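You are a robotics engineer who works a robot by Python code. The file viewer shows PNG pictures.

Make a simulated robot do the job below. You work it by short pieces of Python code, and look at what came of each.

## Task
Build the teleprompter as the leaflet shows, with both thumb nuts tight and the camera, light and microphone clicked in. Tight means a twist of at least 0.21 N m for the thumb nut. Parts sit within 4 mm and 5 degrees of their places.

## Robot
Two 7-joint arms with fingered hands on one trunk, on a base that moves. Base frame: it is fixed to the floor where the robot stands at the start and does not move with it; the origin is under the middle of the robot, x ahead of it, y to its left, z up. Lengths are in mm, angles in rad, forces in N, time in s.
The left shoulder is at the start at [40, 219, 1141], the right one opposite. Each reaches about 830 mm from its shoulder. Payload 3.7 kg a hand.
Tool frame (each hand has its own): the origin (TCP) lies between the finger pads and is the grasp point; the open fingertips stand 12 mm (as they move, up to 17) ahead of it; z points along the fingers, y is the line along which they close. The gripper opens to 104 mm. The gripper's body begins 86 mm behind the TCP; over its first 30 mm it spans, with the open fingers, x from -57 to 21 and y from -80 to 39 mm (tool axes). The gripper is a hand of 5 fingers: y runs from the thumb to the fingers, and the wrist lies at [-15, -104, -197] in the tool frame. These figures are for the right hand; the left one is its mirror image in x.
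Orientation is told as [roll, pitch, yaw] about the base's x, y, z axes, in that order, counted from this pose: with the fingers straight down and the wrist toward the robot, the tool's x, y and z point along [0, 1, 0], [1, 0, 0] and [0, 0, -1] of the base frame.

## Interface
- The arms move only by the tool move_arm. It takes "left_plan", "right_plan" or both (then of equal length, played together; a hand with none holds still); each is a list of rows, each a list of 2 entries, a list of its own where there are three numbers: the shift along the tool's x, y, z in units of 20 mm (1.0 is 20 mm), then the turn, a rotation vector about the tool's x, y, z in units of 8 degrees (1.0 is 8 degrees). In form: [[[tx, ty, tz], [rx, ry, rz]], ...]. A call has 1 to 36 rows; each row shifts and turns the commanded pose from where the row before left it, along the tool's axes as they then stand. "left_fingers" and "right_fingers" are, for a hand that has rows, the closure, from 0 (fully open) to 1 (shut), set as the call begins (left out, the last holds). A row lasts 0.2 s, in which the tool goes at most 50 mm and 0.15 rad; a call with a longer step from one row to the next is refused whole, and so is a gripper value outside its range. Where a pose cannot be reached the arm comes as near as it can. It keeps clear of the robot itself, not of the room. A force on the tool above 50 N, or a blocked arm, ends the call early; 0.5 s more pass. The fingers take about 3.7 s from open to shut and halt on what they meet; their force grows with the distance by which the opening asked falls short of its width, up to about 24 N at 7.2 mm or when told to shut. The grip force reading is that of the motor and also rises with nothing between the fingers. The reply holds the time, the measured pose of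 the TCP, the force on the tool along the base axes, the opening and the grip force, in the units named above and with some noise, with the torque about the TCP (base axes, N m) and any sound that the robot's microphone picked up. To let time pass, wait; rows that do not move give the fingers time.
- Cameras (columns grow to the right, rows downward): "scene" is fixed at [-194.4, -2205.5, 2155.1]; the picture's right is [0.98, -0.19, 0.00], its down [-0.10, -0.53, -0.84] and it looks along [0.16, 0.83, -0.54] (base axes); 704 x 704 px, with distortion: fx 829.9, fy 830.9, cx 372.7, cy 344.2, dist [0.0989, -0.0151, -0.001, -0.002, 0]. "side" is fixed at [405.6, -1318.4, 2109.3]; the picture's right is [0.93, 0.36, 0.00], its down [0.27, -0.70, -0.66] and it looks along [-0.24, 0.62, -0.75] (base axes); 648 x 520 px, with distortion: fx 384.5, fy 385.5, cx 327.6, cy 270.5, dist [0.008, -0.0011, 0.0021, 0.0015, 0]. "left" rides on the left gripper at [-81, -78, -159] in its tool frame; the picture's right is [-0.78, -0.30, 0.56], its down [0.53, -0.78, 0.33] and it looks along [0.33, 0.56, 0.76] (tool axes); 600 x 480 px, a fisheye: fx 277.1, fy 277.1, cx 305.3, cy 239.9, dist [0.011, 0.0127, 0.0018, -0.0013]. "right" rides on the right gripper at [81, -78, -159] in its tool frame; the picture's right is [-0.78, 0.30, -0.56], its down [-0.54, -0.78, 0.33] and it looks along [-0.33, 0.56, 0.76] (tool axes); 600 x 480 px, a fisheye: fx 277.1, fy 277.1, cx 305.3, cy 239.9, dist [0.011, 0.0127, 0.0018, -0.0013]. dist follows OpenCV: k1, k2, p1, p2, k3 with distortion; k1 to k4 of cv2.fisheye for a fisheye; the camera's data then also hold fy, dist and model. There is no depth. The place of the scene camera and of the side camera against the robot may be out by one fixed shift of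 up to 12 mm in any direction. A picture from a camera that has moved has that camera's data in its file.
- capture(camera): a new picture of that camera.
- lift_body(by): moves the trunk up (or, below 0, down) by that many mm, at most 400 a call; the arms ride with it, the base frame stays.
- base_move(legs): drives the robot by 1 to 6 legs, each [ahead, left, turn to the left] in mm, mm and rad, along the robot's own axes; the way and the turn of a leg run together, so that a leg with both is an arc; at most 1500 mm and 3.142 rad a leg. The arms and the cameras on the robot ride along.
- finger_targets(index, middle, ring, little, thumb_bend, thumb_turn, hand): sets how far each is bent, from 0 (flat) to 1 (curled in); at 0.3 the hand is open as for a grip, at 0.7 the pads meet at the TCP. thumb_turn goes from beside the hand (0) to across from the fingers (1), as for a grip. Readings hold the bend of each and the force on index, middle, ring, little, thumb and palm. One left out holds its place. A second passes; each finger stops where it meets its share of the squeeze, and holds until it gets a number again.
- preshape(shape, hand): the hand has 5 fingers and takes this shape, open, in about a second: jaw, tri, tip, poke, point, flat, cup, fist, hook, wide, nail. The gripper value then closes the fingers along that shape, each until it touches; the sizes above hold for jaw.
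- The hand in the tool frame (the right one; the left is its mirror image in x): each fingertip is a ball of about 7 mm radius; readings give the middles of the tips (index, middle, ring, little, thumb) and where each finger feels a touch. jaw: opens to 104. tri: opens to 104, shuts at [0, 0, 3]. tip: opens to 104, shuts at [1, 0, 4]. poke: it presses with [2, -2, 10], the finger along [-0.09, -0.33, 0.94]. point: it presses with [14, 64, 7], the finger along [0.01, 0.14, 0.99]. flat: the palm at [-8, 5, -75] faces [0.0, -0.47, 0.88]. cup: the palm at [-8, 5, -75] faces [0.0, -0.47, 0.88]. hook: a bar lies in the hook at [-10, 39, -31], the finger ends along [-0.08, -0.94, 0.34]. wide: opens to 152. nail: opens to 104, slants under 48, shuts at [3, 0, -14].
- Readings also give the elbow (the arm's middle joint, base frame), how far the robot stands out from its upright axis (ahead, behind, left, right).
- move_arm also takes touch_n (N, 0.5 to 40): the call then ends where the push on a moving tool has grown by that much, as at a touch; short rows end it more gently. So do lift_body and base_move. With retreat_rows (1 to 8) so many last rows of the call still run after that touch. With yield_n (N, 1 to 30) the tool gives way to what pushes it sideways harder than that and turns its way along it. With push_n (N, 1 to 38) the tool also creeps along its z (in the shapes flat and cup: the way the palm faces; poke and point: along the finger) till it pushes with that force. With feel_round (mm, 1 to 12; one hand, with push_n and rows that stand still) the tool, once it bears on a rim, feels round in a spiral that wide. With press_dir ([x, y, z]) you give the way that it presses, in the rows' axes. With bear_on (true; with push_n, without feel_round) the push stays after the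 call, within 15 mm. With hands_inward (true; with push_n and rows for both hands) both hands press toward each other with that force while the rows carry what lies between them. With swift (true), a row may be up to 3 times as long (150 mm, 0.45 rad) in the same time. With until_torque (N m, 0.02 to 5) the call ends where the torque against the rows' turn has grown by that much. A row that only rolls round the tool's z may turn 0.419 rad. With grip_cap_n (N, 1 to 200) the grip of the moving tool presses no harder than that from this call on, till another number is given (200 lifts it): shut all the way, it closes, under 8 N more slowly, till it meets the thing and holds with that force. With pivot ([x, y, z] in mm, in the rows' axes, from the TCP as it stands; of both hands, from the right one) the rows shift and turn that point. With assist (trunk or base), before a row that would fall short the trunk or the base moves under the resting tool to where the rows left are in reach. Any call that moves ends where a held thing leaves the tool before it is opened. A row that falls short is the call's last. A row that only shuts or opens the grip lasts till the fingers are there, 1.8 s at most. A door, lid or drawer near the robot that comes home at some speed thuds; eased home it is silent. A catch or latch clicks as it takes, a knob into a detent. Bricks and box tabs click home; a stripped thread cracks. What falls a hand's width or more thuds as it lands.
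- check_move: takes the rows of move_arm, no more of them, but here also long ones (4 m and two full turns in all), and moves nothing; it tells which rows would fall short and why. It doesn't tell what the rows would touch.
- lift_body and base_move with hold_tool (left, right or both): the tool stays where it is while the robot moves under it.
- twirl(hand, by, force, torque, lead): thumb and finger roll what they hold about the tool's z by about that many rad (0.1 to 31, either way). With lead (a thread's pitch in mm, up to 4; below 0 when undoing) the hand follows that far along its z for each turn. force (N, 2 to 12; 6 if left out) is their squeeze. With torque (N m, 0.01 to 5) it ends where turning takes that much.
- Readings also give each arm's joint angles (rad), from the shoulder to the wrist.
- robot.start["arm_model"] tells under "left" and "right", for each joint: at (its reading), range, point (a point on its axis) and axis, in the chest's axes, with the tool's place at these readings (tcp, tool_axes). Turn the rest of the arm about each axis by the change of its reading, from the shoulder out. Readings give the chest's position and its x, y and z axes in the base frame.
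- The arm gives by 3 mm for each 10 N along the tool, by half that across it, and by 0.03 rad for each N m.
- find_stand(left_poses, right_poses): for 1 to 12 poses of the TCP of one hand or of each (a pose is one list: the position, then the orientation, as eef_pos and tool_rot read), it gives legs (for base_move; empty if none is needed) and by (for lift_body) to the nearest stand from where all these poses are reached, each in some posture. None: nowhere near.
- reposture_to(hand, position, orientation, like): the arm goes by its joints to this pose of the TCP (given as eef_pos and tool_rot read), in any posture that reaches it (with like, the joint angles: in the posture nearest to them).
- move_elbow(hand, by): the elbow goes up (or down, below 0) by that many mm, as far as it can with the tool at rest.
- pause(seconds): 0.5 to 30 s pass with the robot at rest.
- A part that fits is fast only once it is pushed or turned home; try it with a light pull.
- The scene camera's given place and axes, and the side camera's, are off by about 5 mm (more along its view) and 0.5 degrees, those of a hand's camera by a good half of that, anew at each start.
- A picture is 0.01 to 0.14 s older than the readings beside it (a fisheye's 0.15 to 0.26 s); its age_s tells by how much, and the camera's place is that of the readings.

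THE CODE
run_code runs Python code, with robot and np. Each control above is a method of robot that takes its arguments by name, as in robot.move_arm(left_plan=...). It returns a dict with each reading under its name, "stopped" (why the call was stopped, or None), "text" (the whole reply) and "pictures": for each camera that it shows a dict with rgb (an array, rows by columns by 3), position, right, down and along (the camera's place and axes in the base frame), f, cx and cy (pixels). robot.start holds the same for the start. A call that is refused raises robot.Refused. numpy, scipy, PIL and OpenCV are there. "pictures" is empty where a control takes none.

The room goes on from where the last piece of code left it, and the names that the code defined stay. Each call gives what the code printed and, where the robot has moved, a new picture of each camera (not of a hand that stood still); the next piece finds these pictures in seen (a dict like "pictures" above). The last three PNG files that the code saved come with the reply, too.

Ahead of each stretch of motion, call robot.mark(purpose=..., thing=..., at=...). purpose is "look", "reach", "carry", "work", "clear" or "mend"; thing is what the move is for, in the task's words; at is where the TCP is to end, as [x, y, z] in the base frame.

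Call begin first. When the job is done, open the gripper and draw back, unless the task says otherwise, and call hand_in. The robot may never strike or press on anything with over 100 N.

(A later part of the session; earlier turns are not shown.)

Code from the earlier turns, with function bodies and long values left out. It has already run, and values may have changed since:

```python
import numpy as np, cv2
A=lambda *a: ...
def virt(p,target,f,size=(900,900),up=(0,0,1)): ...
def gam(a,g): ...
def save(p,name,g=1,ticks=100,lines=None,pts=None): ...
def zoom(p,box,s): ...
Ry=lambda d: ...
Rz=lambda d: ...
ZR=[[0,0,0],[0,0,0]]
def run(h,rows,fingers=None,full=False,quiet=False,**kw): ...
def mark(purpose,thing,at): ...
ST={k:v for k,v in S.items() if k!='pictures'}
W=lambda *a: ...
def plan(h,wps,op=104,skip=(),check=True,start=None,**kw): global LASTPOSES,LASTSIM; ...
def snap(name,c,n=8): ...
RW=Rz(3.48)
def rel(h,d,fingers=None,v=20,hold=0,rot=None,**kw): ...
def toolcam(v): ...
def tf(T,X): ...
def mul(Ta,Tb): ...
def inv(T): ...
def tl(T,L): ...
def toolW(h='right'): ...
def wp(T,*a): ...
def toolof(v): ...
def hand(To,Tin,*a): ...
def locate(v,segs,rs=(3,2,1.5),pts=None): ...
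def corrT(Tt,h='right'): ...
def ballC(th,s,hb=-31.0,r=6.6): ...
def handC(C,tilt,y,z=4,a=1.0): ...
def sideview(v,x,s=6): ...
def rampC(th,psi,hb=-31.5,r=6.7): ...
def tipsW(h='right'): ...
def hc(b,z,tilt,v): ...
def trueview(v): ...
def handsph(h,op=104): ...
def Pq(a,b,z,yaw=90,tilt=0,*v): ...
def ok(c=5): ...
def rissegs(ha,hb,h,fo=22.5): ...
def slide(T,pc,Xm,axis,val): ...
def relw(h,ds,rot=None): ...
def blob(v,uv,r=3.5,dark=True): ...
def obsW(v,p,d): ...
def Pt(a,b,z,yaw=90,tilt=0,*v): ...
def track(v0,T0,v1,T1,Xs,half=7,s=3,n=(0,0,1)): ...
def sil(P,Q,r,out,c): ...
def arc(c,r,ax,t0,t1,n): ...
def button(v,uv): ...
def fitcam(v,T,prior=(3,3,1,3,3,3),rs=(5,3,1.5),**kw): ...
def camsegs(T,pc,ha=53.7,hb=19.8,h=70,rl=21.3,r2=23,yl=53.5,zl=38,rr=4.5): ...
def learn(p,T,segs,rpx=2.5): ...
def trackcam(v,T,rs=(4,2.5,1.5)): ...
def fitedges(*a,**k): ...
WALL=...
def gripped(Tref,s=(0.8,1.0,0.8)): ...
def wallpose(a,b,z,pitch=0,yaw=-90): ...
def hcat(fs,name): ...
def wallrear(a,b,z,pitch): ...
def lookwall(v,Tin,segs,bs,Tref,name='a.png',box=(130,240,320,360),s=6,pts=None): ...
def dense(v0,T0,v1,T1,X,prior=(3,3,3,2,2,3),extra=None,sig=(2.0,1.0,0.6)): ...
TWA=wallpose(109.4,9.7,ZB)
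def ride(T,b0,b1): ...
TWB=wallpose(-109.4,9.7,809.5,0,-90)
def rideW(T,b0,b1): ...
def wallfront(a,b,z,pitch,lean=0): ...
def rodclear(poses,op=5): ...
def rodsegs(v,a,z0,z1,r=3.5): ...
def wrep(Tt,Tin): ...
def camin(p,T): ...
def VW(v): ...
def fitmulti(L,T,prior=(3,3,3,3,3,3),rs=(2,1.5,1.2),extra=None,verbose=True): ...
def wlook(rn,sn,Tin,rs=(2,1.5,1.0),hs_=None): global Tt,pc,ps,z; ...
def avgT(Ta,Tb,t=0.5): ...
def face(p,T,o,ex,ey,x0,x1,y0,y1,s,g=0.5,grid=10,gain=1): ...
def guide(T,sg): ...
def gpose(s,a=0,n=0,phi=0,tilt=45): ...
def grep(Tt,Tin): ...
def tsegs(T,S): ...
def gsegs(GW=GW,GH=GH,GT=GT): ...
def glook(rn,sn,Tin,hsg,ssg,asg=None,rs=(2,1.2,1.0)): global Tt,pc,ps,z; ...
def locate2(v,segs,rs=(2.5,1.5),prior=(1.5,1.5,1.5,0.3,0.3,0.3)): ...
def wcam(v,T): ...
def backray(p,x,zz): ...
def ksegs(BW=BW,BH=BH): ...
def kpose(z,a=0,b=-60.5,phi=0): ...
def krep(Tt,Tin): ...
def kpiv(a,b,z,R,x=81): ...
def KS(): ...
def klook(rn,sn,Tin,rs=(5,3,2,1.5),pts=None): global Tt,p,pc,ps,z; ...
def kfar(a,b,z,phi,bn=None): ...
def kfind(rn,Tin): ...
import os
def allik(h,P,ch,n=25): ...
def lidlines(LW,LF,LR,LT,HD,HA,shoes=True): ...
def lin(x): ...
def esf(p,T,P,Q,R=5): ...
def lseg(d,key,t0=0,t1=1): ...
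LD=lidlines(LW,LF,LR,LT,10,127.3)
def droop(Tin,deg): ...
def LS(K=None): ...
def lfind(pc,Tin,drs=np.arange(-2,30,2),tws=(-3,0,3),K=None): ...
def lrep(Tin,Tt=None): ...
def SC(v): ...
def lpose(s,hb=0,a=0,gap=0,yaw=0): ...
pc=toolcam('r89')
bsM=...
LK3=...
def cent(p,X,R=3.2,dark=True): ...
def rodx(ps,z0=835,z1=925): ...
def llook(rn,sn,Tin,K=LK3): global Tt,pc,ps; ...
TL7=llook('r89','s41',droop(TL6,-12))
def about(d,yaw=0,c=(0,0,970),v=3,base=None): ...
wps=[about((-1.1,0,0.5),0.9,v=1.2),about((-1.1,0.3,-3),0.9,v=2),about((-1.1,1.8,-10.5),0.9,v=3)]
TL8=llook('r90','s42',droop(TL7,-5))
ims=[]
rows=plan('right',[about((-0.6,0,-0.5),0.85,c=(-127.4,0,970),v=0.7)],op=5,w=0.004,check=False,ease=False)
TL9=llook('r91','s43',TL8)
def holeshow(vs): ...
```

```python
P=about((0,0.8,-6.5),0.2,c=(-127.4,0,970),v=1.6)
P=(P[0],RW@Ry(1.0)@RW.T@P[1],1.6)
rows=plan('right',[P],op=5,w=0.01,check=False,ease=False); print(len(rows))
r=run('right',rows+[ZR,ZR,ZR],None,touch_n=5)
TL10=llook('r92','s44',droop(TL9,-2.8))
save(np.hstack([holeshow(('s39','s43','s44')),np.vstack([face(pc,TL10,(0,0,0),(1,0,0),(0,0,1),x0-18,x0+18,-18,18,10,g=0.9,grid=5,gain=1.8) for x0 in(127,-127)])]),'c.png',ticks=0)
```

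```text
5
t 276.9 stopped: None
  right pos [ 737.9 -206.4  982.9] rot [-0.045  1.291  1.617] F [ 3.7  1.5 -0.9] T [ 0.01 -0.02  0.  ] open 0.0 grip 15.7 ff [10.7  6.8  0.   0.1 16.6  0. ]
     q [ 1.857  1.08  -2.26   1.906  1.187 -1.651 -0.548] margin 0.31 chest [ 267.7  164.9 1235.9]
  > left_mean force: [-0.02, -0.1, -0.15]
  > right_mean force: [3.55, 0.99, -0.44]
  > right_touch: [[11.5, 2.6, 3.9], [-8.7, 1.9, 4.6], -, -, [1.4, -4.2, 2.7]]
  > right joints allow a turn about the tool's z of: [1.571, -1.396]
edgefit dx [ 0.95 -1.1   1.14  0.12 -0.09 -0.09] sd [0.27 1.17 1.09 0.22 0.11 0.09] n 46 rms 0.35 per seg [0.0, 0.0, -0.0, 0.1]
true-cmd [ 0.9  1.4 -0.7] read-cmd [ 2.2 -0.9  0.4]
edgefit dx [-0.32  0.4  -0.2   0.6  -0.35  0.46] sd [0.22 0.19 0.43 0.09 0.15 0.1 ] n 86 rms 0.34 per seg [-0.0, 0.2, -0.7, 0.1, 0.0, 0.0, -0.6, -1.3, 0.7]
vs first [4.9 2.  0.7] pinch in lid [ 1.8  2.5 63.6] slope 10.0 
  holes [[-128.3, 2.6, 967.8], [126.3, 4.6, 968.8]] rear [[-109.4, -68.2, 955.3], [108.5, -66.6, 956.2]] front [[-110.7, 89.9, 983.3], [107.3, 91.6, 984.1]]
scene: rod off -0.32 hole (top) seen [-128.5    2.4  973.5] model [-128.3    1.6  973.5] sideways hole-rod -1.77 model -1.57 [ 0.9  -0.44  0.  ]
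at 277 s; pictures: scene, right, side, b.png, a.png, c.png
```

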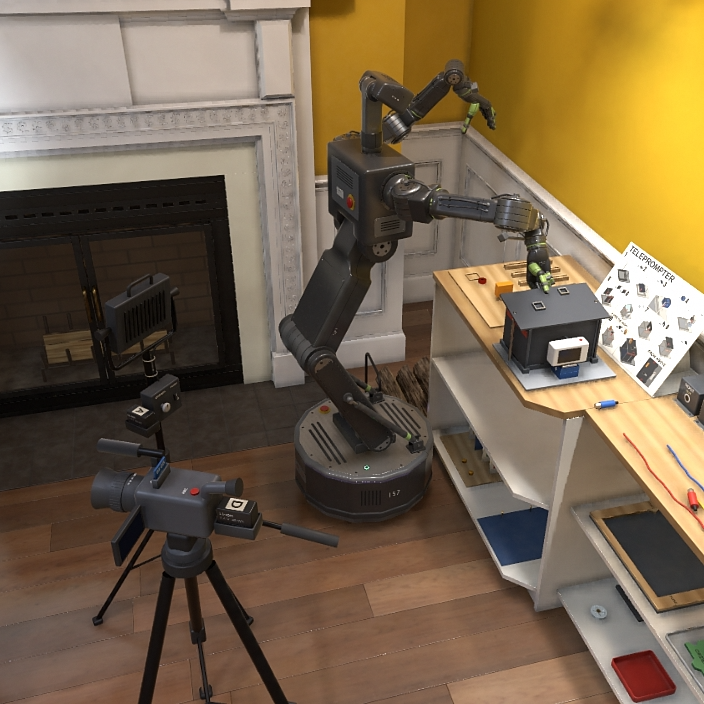

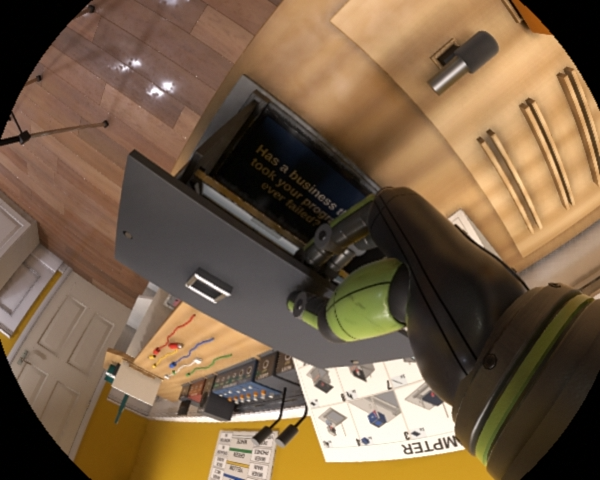

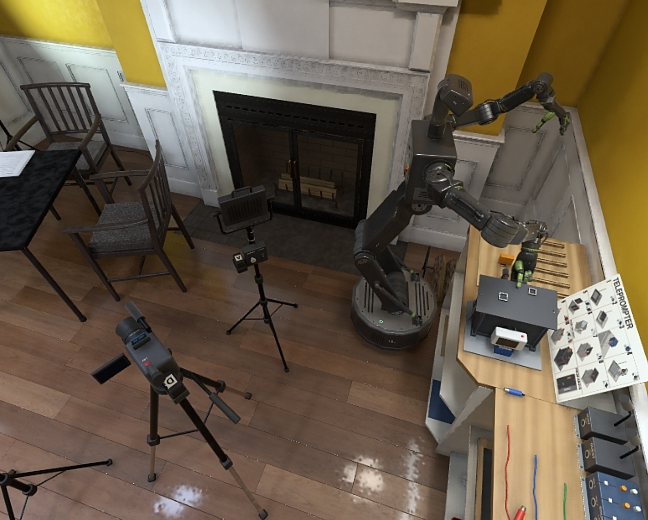

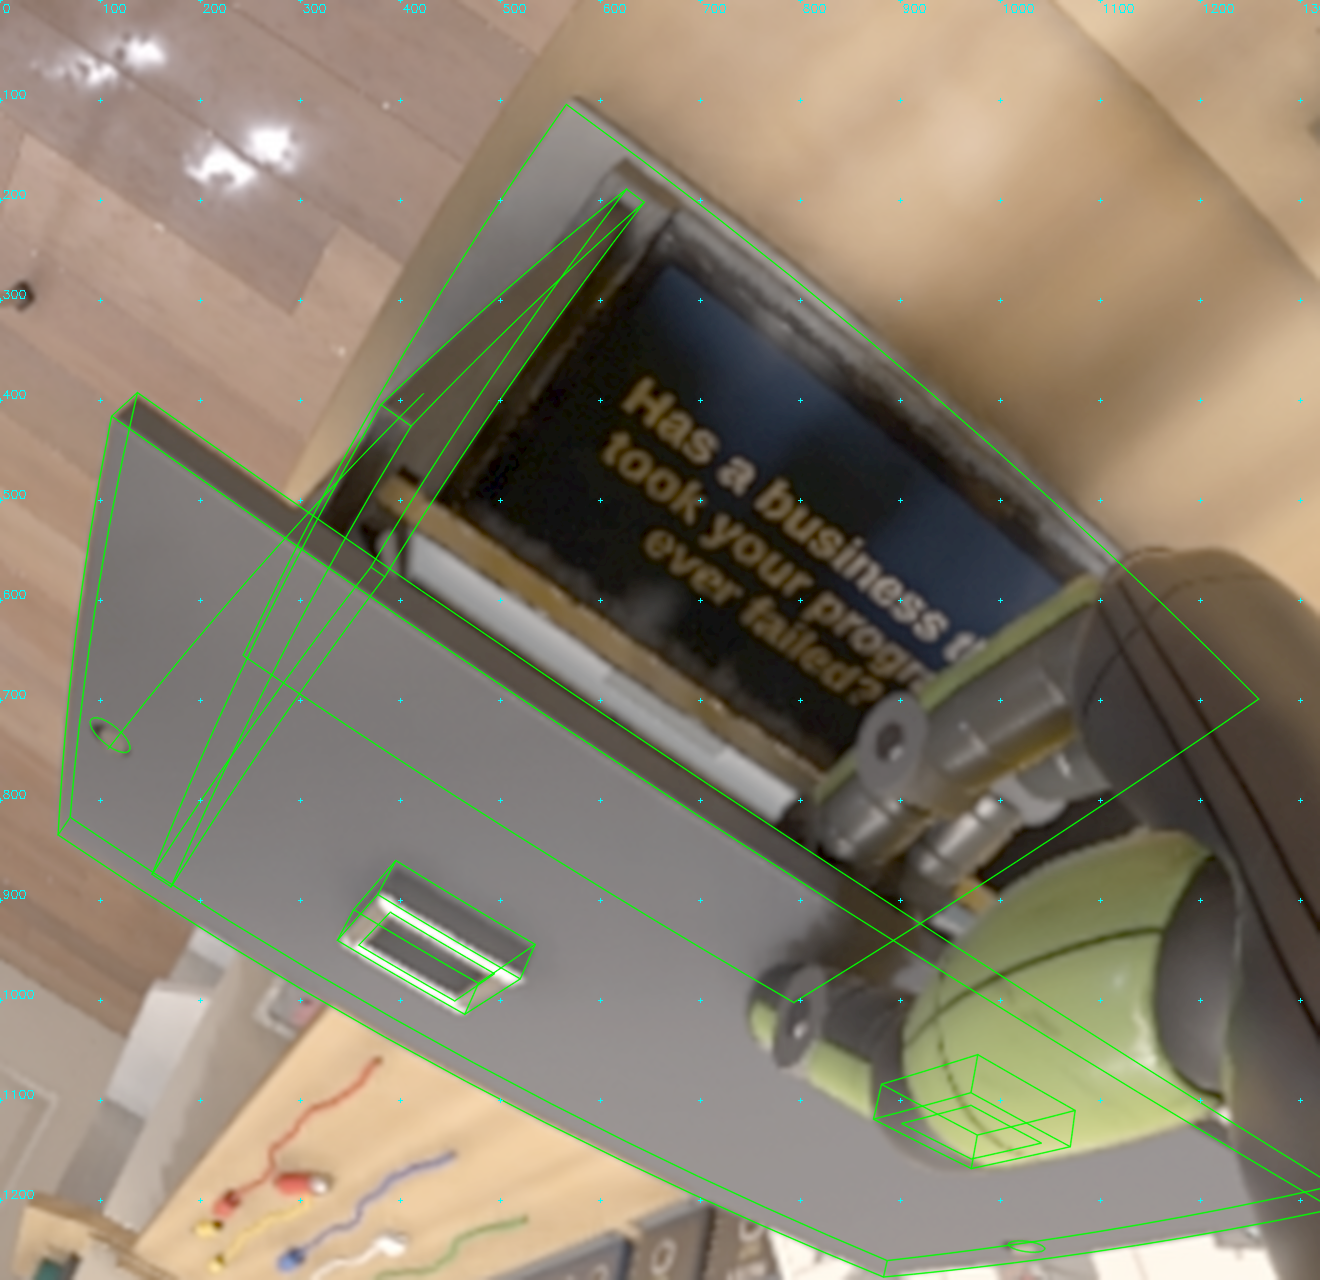

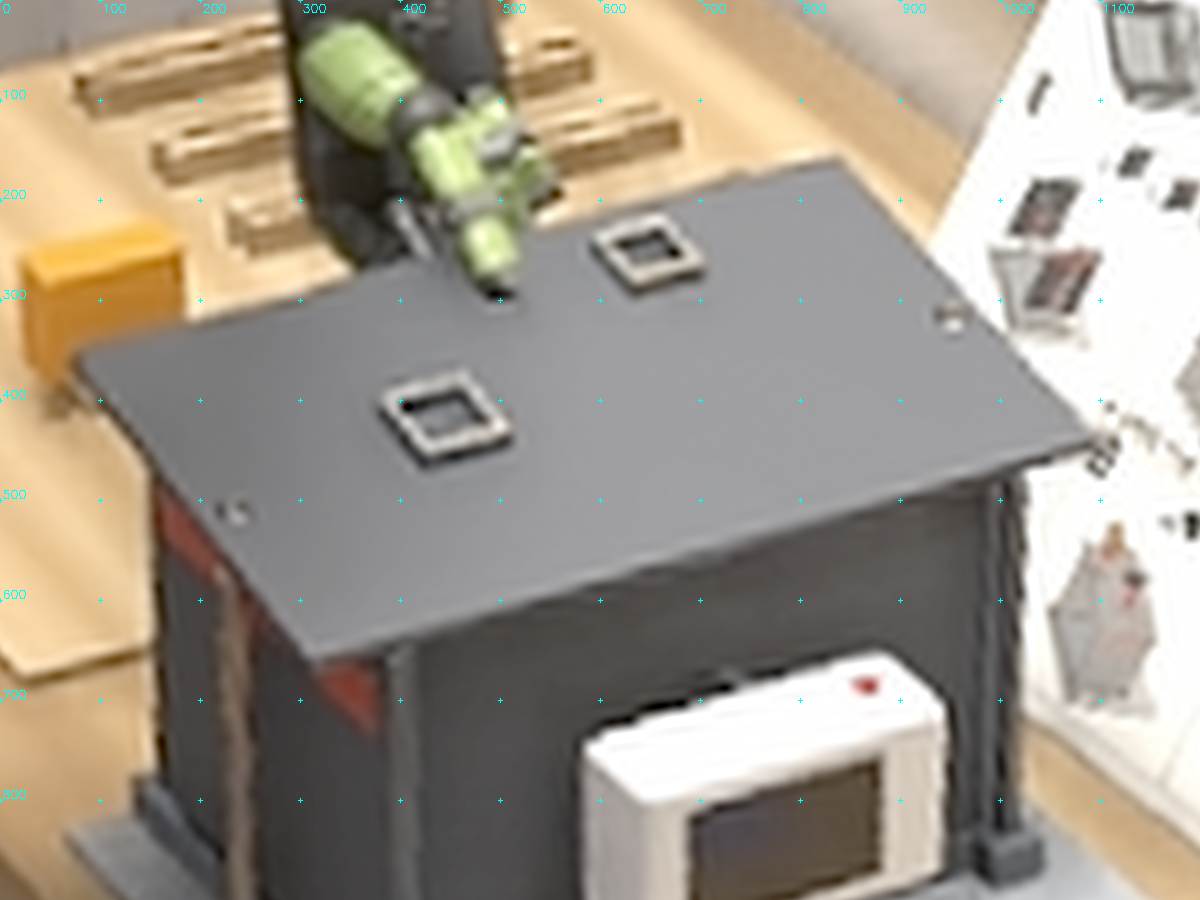

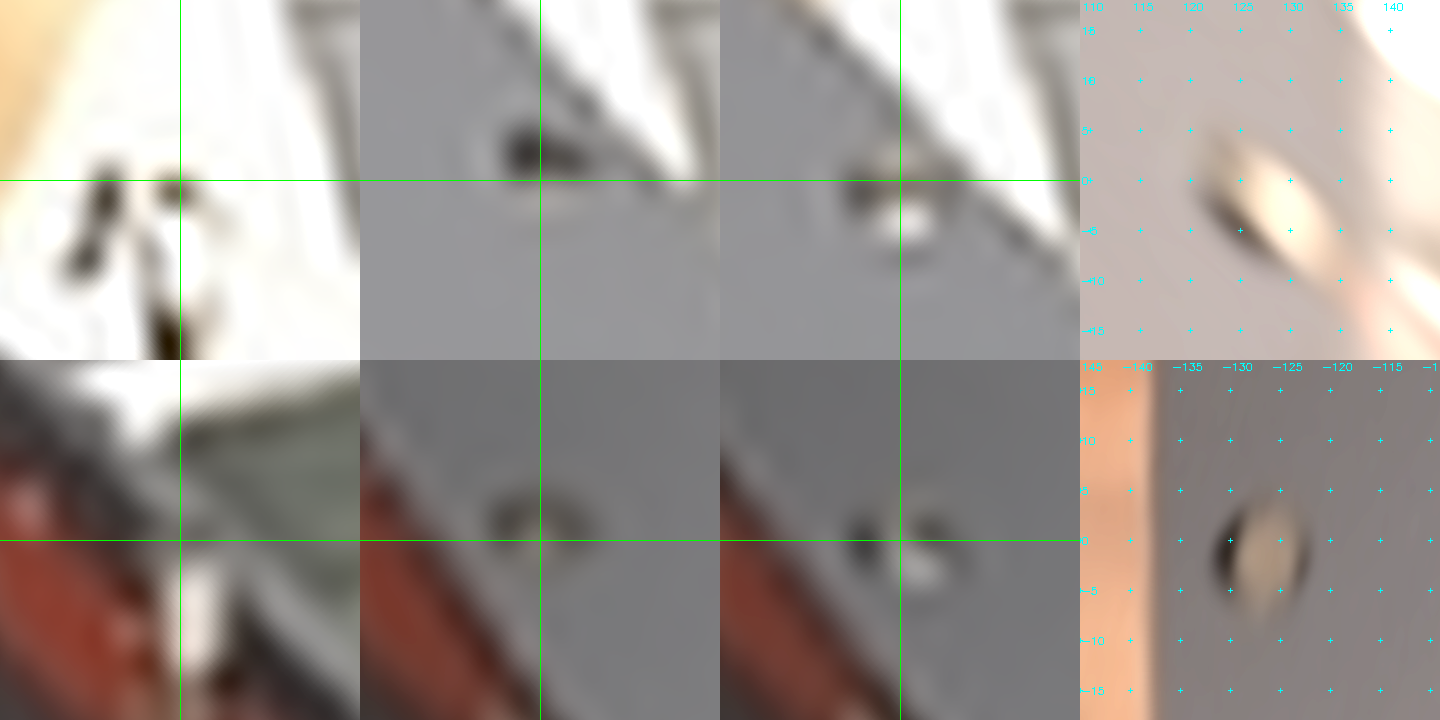

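```python
r=rel('right',(1.6,0.3,0),fingers=1.0,v=1,grip_cap_n=4,quiet=True)
r=rel('right',(0,1,0),fingers=0.86,v=0.5,hold=2,grip_cap_n=200)
print(r['right_fingertips'])
snap('r93','right'); snap('s45','scene'); pc=toolcam('r93'); Tt=locate('r93',bsM)
print('tips',tf(Tt,A(r['right_fingertips'])).round(1).tolist())
T=mul(inv(Tt),lpose(7.3,3,-0.5,1.5)); T=fitedges(pc,T,LS(LK3[:6]),prior=(3,5,2,3,2,2),rs=(5,3,2,1.5)); lrep(T,Tt)
save(zoom(pc,(100,50,430,370),4),'b.png',0.5,lines=tl(T,LD))
rows=plan('right',relw('right',[(0,13,-0.5,5),(0,19,-7,4),(0,19.5,-23,3.5)]),op=14,skip=())
```

```text
t 280.4 stopped: None
  right pos [ 737.  -203.9  981.4] rot [-0.04   1.29   1.623] F [ 0.4 -0.4 -2.1] T [ 0.   -0.02  0.07] open 14.4 grip 0.0 ff [0.8 0.9 0.  0.  0.  0. ]
     q [ 1.85   1.072 -2.257  1.895  1.19  -1.649 -0.546] margin 0.31 chest [ 267.3  164.7 1234.4]
  > left_mean force: [0.06, 0.25, 0.1]
  > right_mean force: [0.06, 0.37, -1.5]
  > right_touch: [[9.1, 8.1, 2.8], [-9.0, 8.4, 3.0], -, -, -]
  > right joints allow a turn about the tool's z of: [1.571, -1.396]
[[8.7, 13.3, 4.3], [-8.8, 14.3, 4.2], [-24.3, -7.3, -55.3], [-35.5, -7.7, -61.7], [-0.3, -15.5, 3.4]]
edgefit dx [-0.46 -1.19  0.92  0.07 -0.19 -0.31] sd [0.28 1.18 1.06 0.21 0.11 0.1 ] n 45 rms 0.37 per seg [0.1, 0.1, 0.1, 0.1]
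tips [[-8.2, 70.7, 967.3], [9.3, 71.5, 966.6], [23.0, 123.0, 1004.1], [34.0, 129.3, 1006.4], [0.5, 63.8, 995.3]]
edgefit dx [-0.57 -0.23  0.78 -0.23 -0.33 -0.37] sd [0.27 0.26 0.5  0.11 0.16 0.13] n 80 rms 0.25 per seg [0.0, 0.1, -0.6, 0.0, -0.0, -0.0]
vs first [7.8 1.9 0.9] pinch in lid [ 1.8 -3.4 64.7] slope 7.1 
  holes [[-128.3, 3.1, 964.3], [126.3, 4.3, 966.1]] rear [[-109.6, -68.4, 955.5], [108.4, -67.3, 957.1]] front [[-110.5, 91.0, 975.3], [107.5, 92.1, 976.8]]
right rows 12 clear (8.8, 'gl', 0, 9) ikerr 0.0 margin 0.25 q [ 1.52  1.07 -1.91  1.87  1.08 -1.76 -0.54]
check: every row is in reach
at 280 s; pictures: scene, right, side, b.png
```

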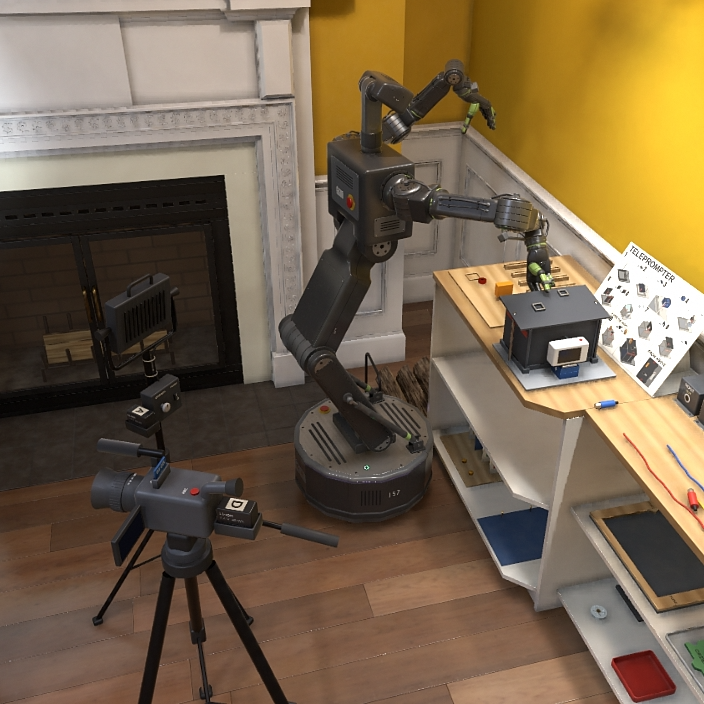

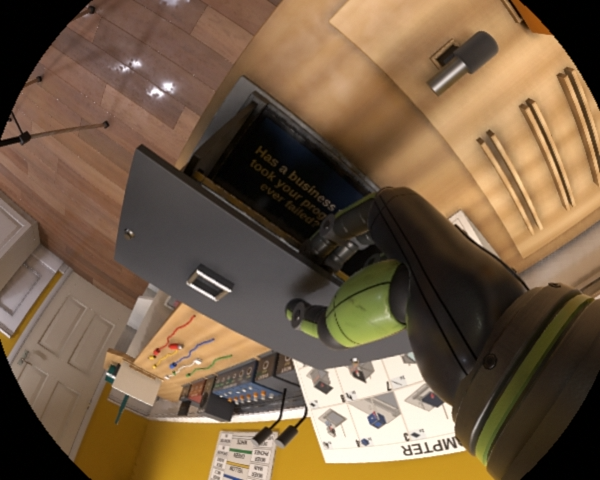

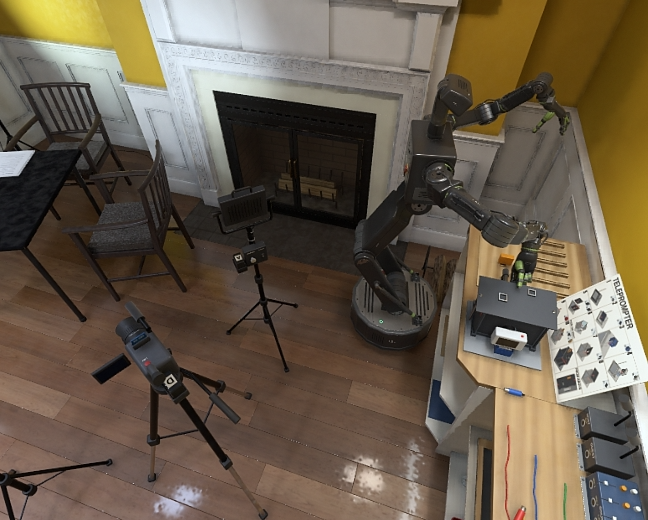

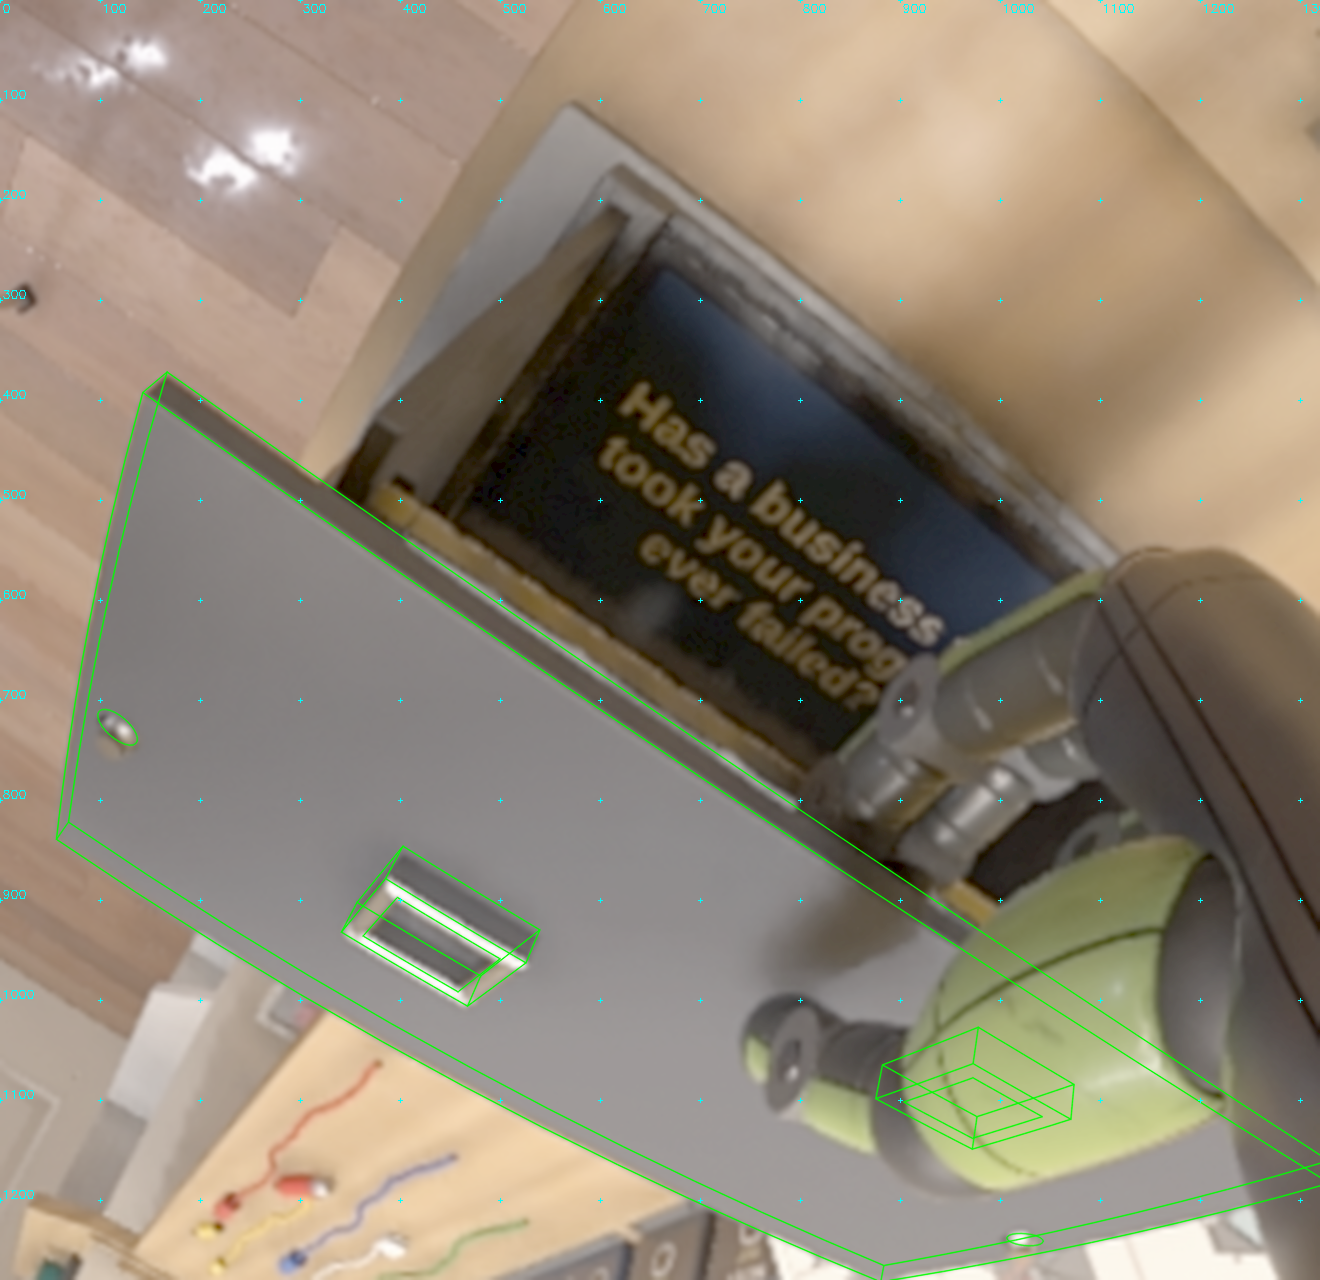

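```python
rows=plan('right',relw('right',[(0,12,-0.5,5),(0,17.5,-7,4),(0,18,-22,3.5),(0,24,-23,5),(0,42,-22,8)]),op=14,skip=())
r=run('right',rows+[ZR,ZR],None,touch_n=5)
snap('r94','right'); snap('s46','scene'); pc=toolcam('r94'); Tt=locate('r94',bsM[:3])
print('tips',tf(Tt,A(r['right_fingertips'])).round(1).tolist())
T=mul(inv(Tt),lpose(0,3,-0.5,1.0)); T=fitedges(pc,T,LS(LK3[:6]),prior=(3,5,2,3,2,2),rs=(5,3,2,1.5)); lrep(T,Tt)
save(zoom(pc,(100,60,430,400),4),'b.png',0.5,lines=tl(T,LD)+tl(inv(Tt),tl(TWB,WALL)+tl(TWA,WALL)))
save(virt(VW('s46'),A(0,0,920),7000,(1200,900)),'a.png',0.7)
```

```text
right rows 15 clear (7.4, 'gl', 0, 8) ikerr 0.0 margin 0.22 q [ 1.52  1.01 -1.9   1.87  1.11 -1.79 -0.49]
check: every row is in reach
t 284.1 stopped: None
  right pos [ 734.9 -163.3  959.7] rot [-0.04   1.29   1.621] F [ 0.7 -0.5  0.3] T [0.02 0.01 0.01] open 15.2 grip 0.1 ff [0.1 0.  0.  0.1 0.1 0.1]
     q [ 1.702  0.969 -2.145  1.873  1.194 -1.676 -0.443] margin 0.33 chest [ 267.2  165.1 1234.5]
  > left_mean force: [-0.02, -0.04, 0.23]
  > right_mean force: [0.24, -0.19, 0.02]
  > right joints allow a turn about the tool's z of: [1.396, -1.571]
edgefit dx [ 1.54 -1.54  1.38  0.22 -0.25  0.15] sd [0.37 1.44 1.38 0.28 0.14 0.12] n 43 rms 0.49 per seg [-0.0, -0.0, 0.1]
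tips [[-5.9, 113.2, 945.2], [11.6, 114.2, 943.8], [25.1, 165.5, 982.2], [36.2, 171.8, 984.5], [2.6, 106.3, 973.5]]
edgefit dx [ 0.92 -6.62  2.23 -4.   -0.26  0.11] sd [0.25 0.25 0.53 0.12 0.18 0.14] n 74 rms 0.27 per seg [0.0, 0.1, -0.5, 0.0, 0.0, -0.1]
vs first [19.   1.8  0.8] pinch in lid [  2.4  -0.2 104.2] slope -4.0 
  holes [[-126.9, 4.3, 962.1], [127.7, 5.4, 961.6]] rear [[-108.3, -67.6, 967.1], [109.7, -66.6, 966.7]] front [[-109.0, 92.6, 955.9], [109.0, 93.6, 955.5]]
at 284 s; pictures: scene, right, side, b.png, a.png
```

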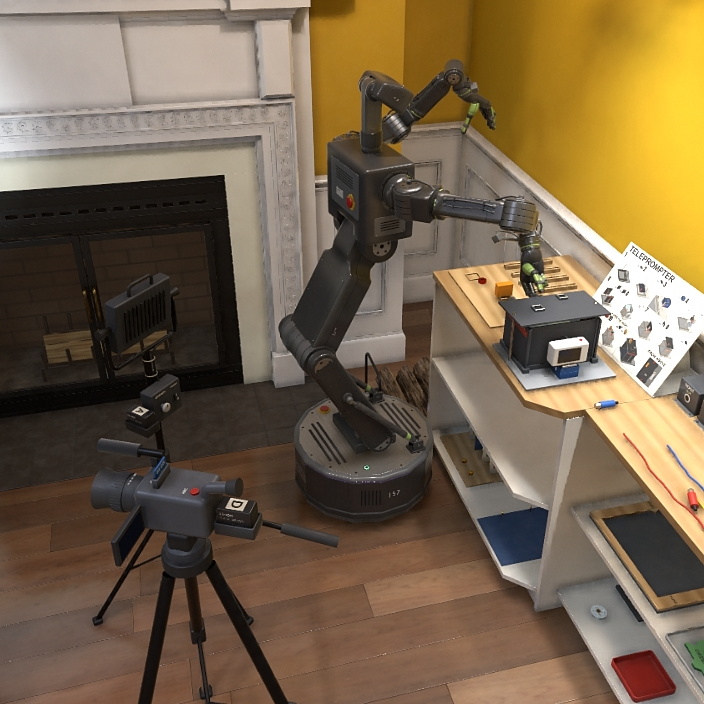

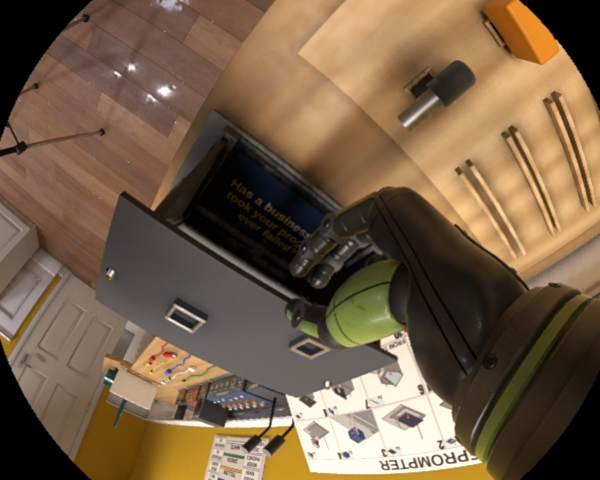

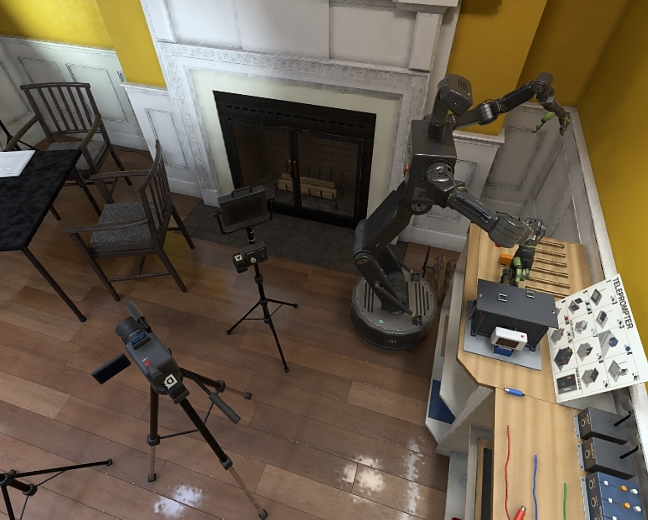

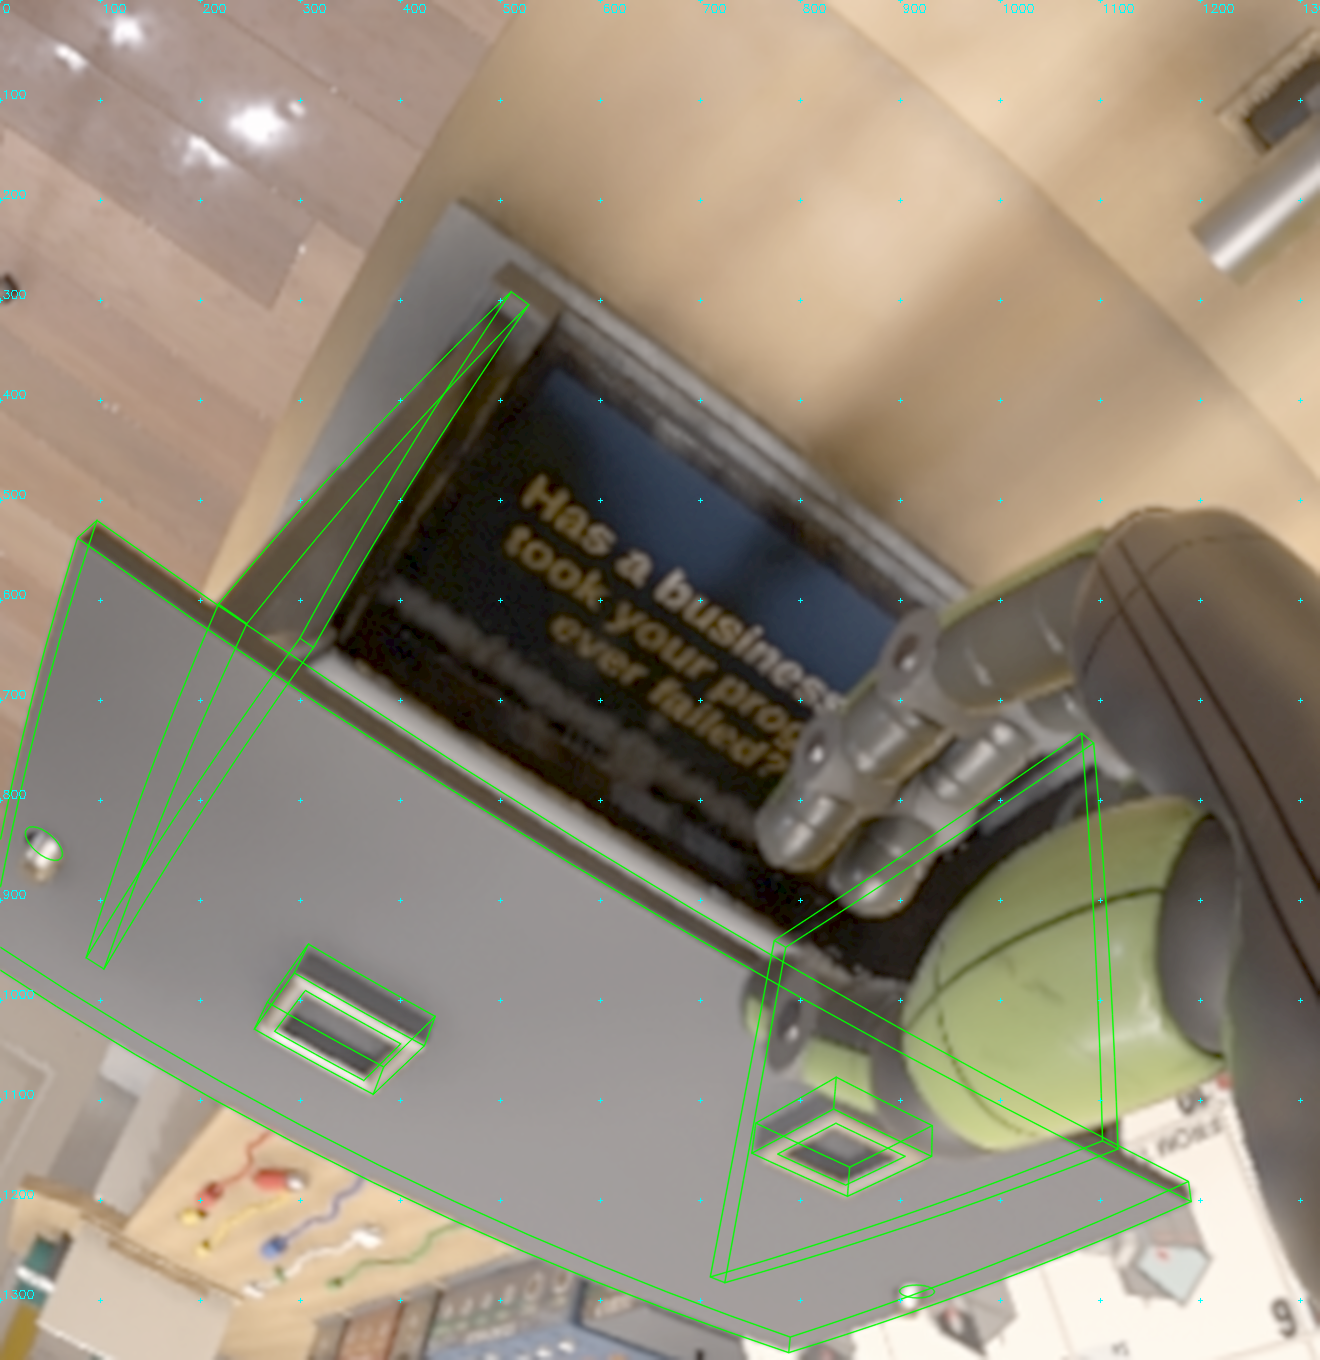

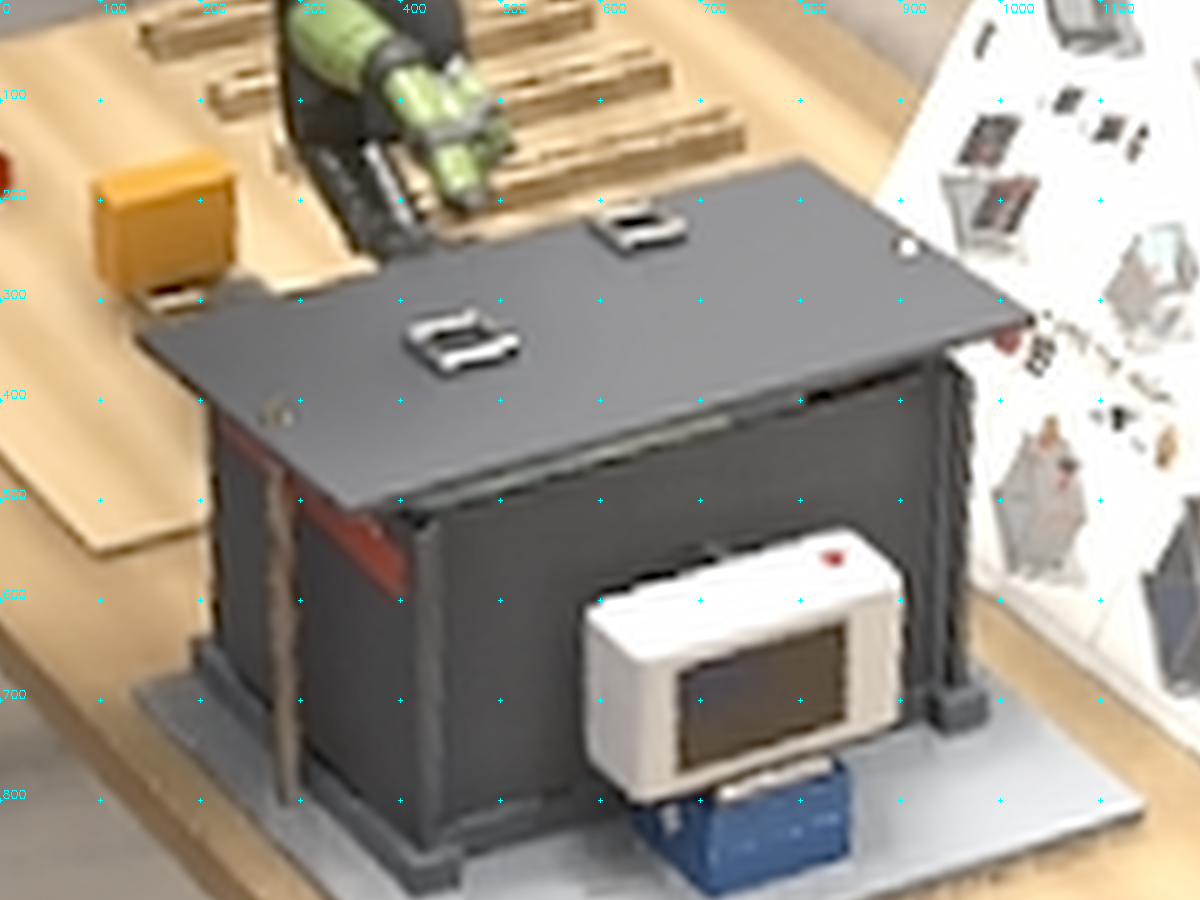

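```python
TLs=T
snap('r94b','right',16); pcb=toolcam('r94b')
ims=[]
for x0 in(-127.3,127.3):
    c=tf(TLs,(x0,0,-0.7)); d=np.linalg.norm(c-pcb['position'])
    q=virt(camin(pcb,inv(Tt)),tf(Tt,c),d*22,(600,600)); save(q,'t.png',0.7,ticks=0); a_=cv2.imread('t.png')[...,::-1]
    save(q,'t.png',0.7,ticks=0,lines=tl(mul(Tt,TLs),LD)); ims.append(np.vstack([a_,cv2.imread('t.png')[...,::-1]]))
os.remove('t.png'); save(np.hstack(ims),'a.png',ticks=0)
save(holeshow(('s39','s44','s45','s46')),'c.png',ticks=0)
print('tips in lid',tf(inv(TLs),A(ST['right_fingertips'])).round(1).tolist())
```

```text
tips in lid [[-5.8, 14.8, 108.6], [11.7, 16.1, 109.6], [25.4, -25.7, 158.0], [36.5, -28.4, 164.1], [2.6, -12.9, 99.7]]
at 284 s; pictures: a.png, c.png
```

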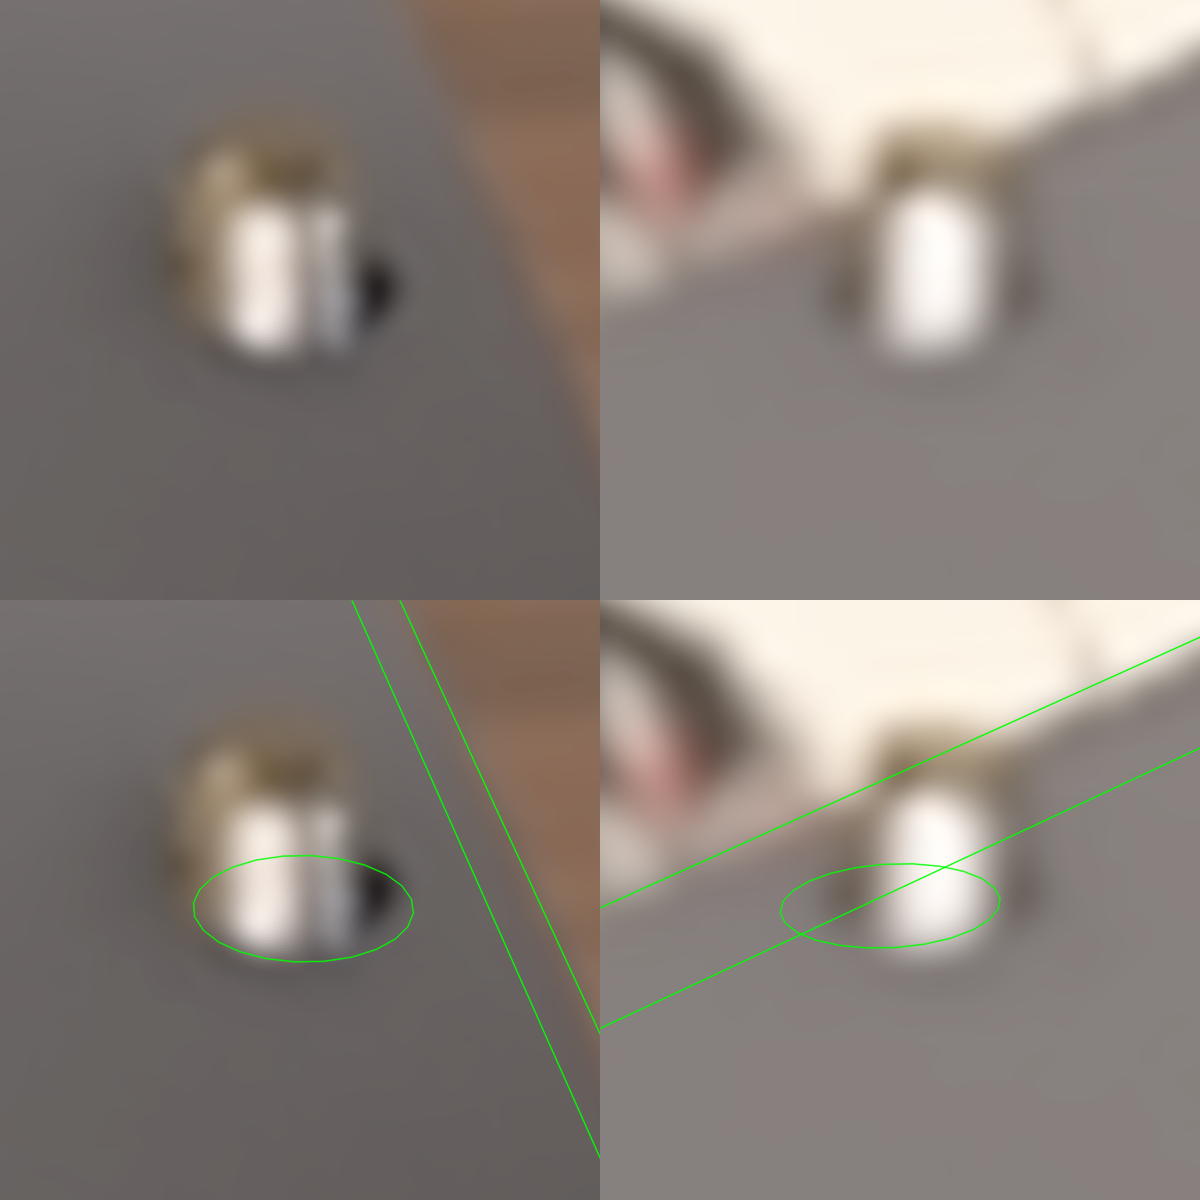

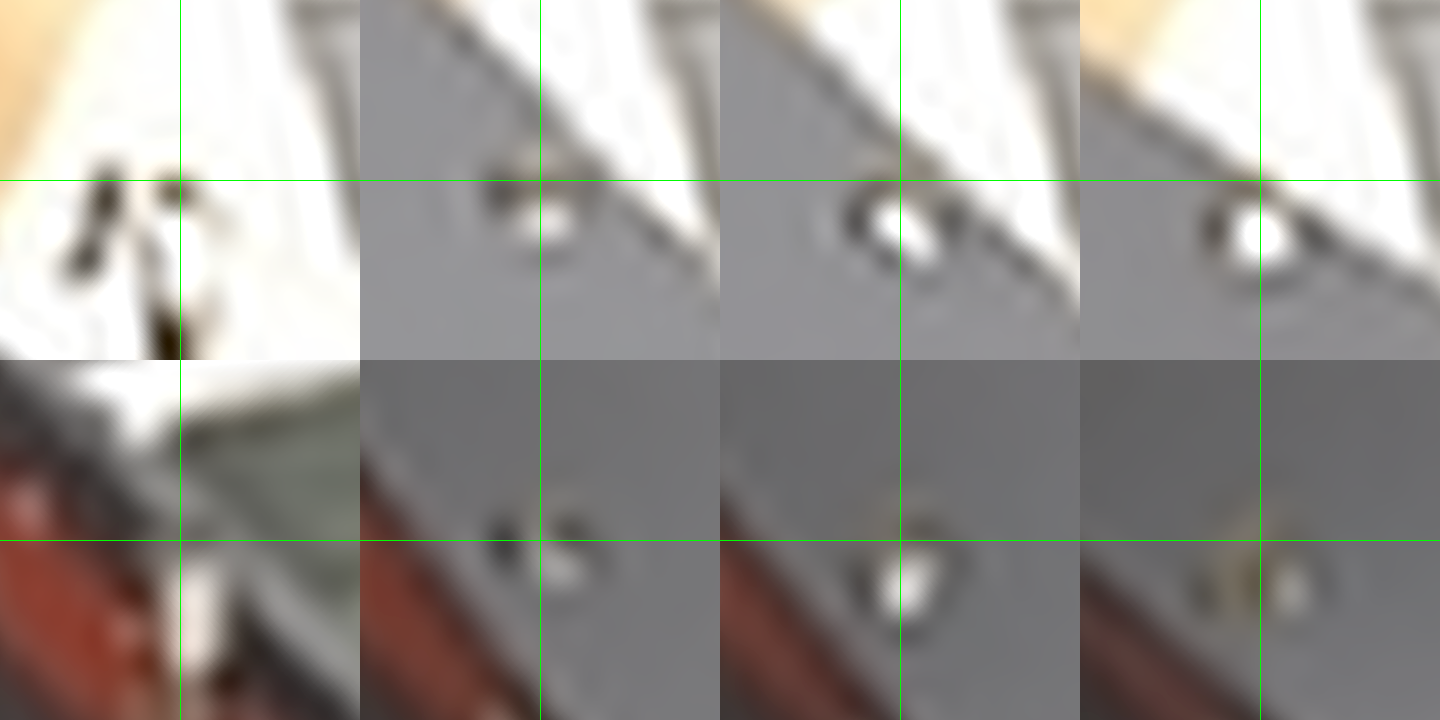

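```python
mark('mend','lid',W(-8,95,972))
rows=plan('right',relw('right',[(-12,-6,12,7),(-11,-11.3,12.6,3)]),op=14,check=False)
r=run('right',rows,None,quiet=True)
rows=plan('right',relw('right',[(3.0,-5.3,0.3,0.55)]),op=14,check=False,ease=False); print(len(rows))
r=run('right',rows+[ZR],None,touch_n=2.5)
snap('r95','right'); snap('s47','scene'); pc=toolcam('r95'); Tt=locate('r95',bsM[:3])
best=None
for T0_ in (lpose(0,3,-0.5,1.0),lpose(-4,4,-0.5,12.5)):
    T=fitedges(pc,mul(inv(Tt),T0_),LS(LK3[:6]),prior=(3,5,2,3,2,2),rs=(5,3,2,1.5)); lrep(T,Tt)
print('tips in lid',tf(inv(T),A(ST['right_fingertips'])).round(1).tolist())
save(virt(VW('s47'),A(0,0,920),7000,(1200,900)),'a.png',0.7)
```

```text
12
t 288.3 stopped: stopped in row 11 (right hand): the force on the tool changed by as much as was asked; the commanded pose now lies on the row's line, as far along as the tool got
  right pos [ 728.5 -177.9  973.8] rot [-0.04   1.291  1.621] F [-0.6  0.2 -0.7] T [ 0.   -0.02  0.02] open 15.2 grip 0.1 ff [0.5 0.1 0.1 0.1 0.  0.1]
     q [ 1.738  1.035 -2.143  1.927  1.183 -1.705 -0.469] margin 0.3 chest [ 267.1  164.8 1234.5]
  > right_touch: [[13.2, 15.3, 11.6], -, -, -, -]
  > right joints allow a turn about the tool's z of: [1.396, -1.396]
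  > stopped in row 11 (right hand): the force on the tool changed by as much as was asked; the commanded pose now lies on the row's line, as far along as the tool got
edgefit dx [ 0.92 -2.31  0.68  0.17 -0.16  0.01] sd [0.42 1.6  1.27 0.26 0.15 0.14] n 39 rms 0.6 per seg [0.0, 0.2, 0.1]
edgefit dx [ 0.63  1.33 -0.58 -0.11 -0.13  0.06] sd [0.22 0.31 0.53 0.12 0.16 0.15] n 73 rms 0.23 per seg [0.0, 0.1, -0.6, 0.0, -0.0, 0.0]
vs first [15.   2.   0.7] pinch in lid [ -7.5 -12.7  92.1] slope -0.1 
  holes [[-127.2, 2.1, 954.0], [127.4, 2.7, 953.7]] rear [[-108.7, -69.9, 954.1], [109.3, -69.4, 953.9]] front [[-109.1, 90.7, 953.8], [108.9, 91.2, 953.6]]
edgefit dx [ -1.79   8.35 -10.06  -1.66  -2.28  -2.93] sd [0.32 0.44 0.64 0.19 0.19 0.23] n 60 rms 0.43 per seg [0.0, -0.0, 0.1, 0.1, -0.2, 0.1]
vs first [20.6 -0.8  3.3] pinch in lid [ -0.2 -22.5  99.1] slope -5.7 
  holes [[-129.0, -12.4, 948.0], [125.1, -1.2, 960.1]] rear [[-107.9, -83.3, 956.1], [109.6, -73.7, 966.4]] front [[-114.2, 76.4, 940.1], [103.3, 86.0, 950.5]]
tips in lid [[-9.9, -6.7, 104.9], [8.6, -6.3, 104.8], [26.0, -48.3, 151.3], [37.4, -50.6, 156.9], [0.5, -35.0, 94.2]]
at 288 s; pictures: scene, right, side, a.png
```

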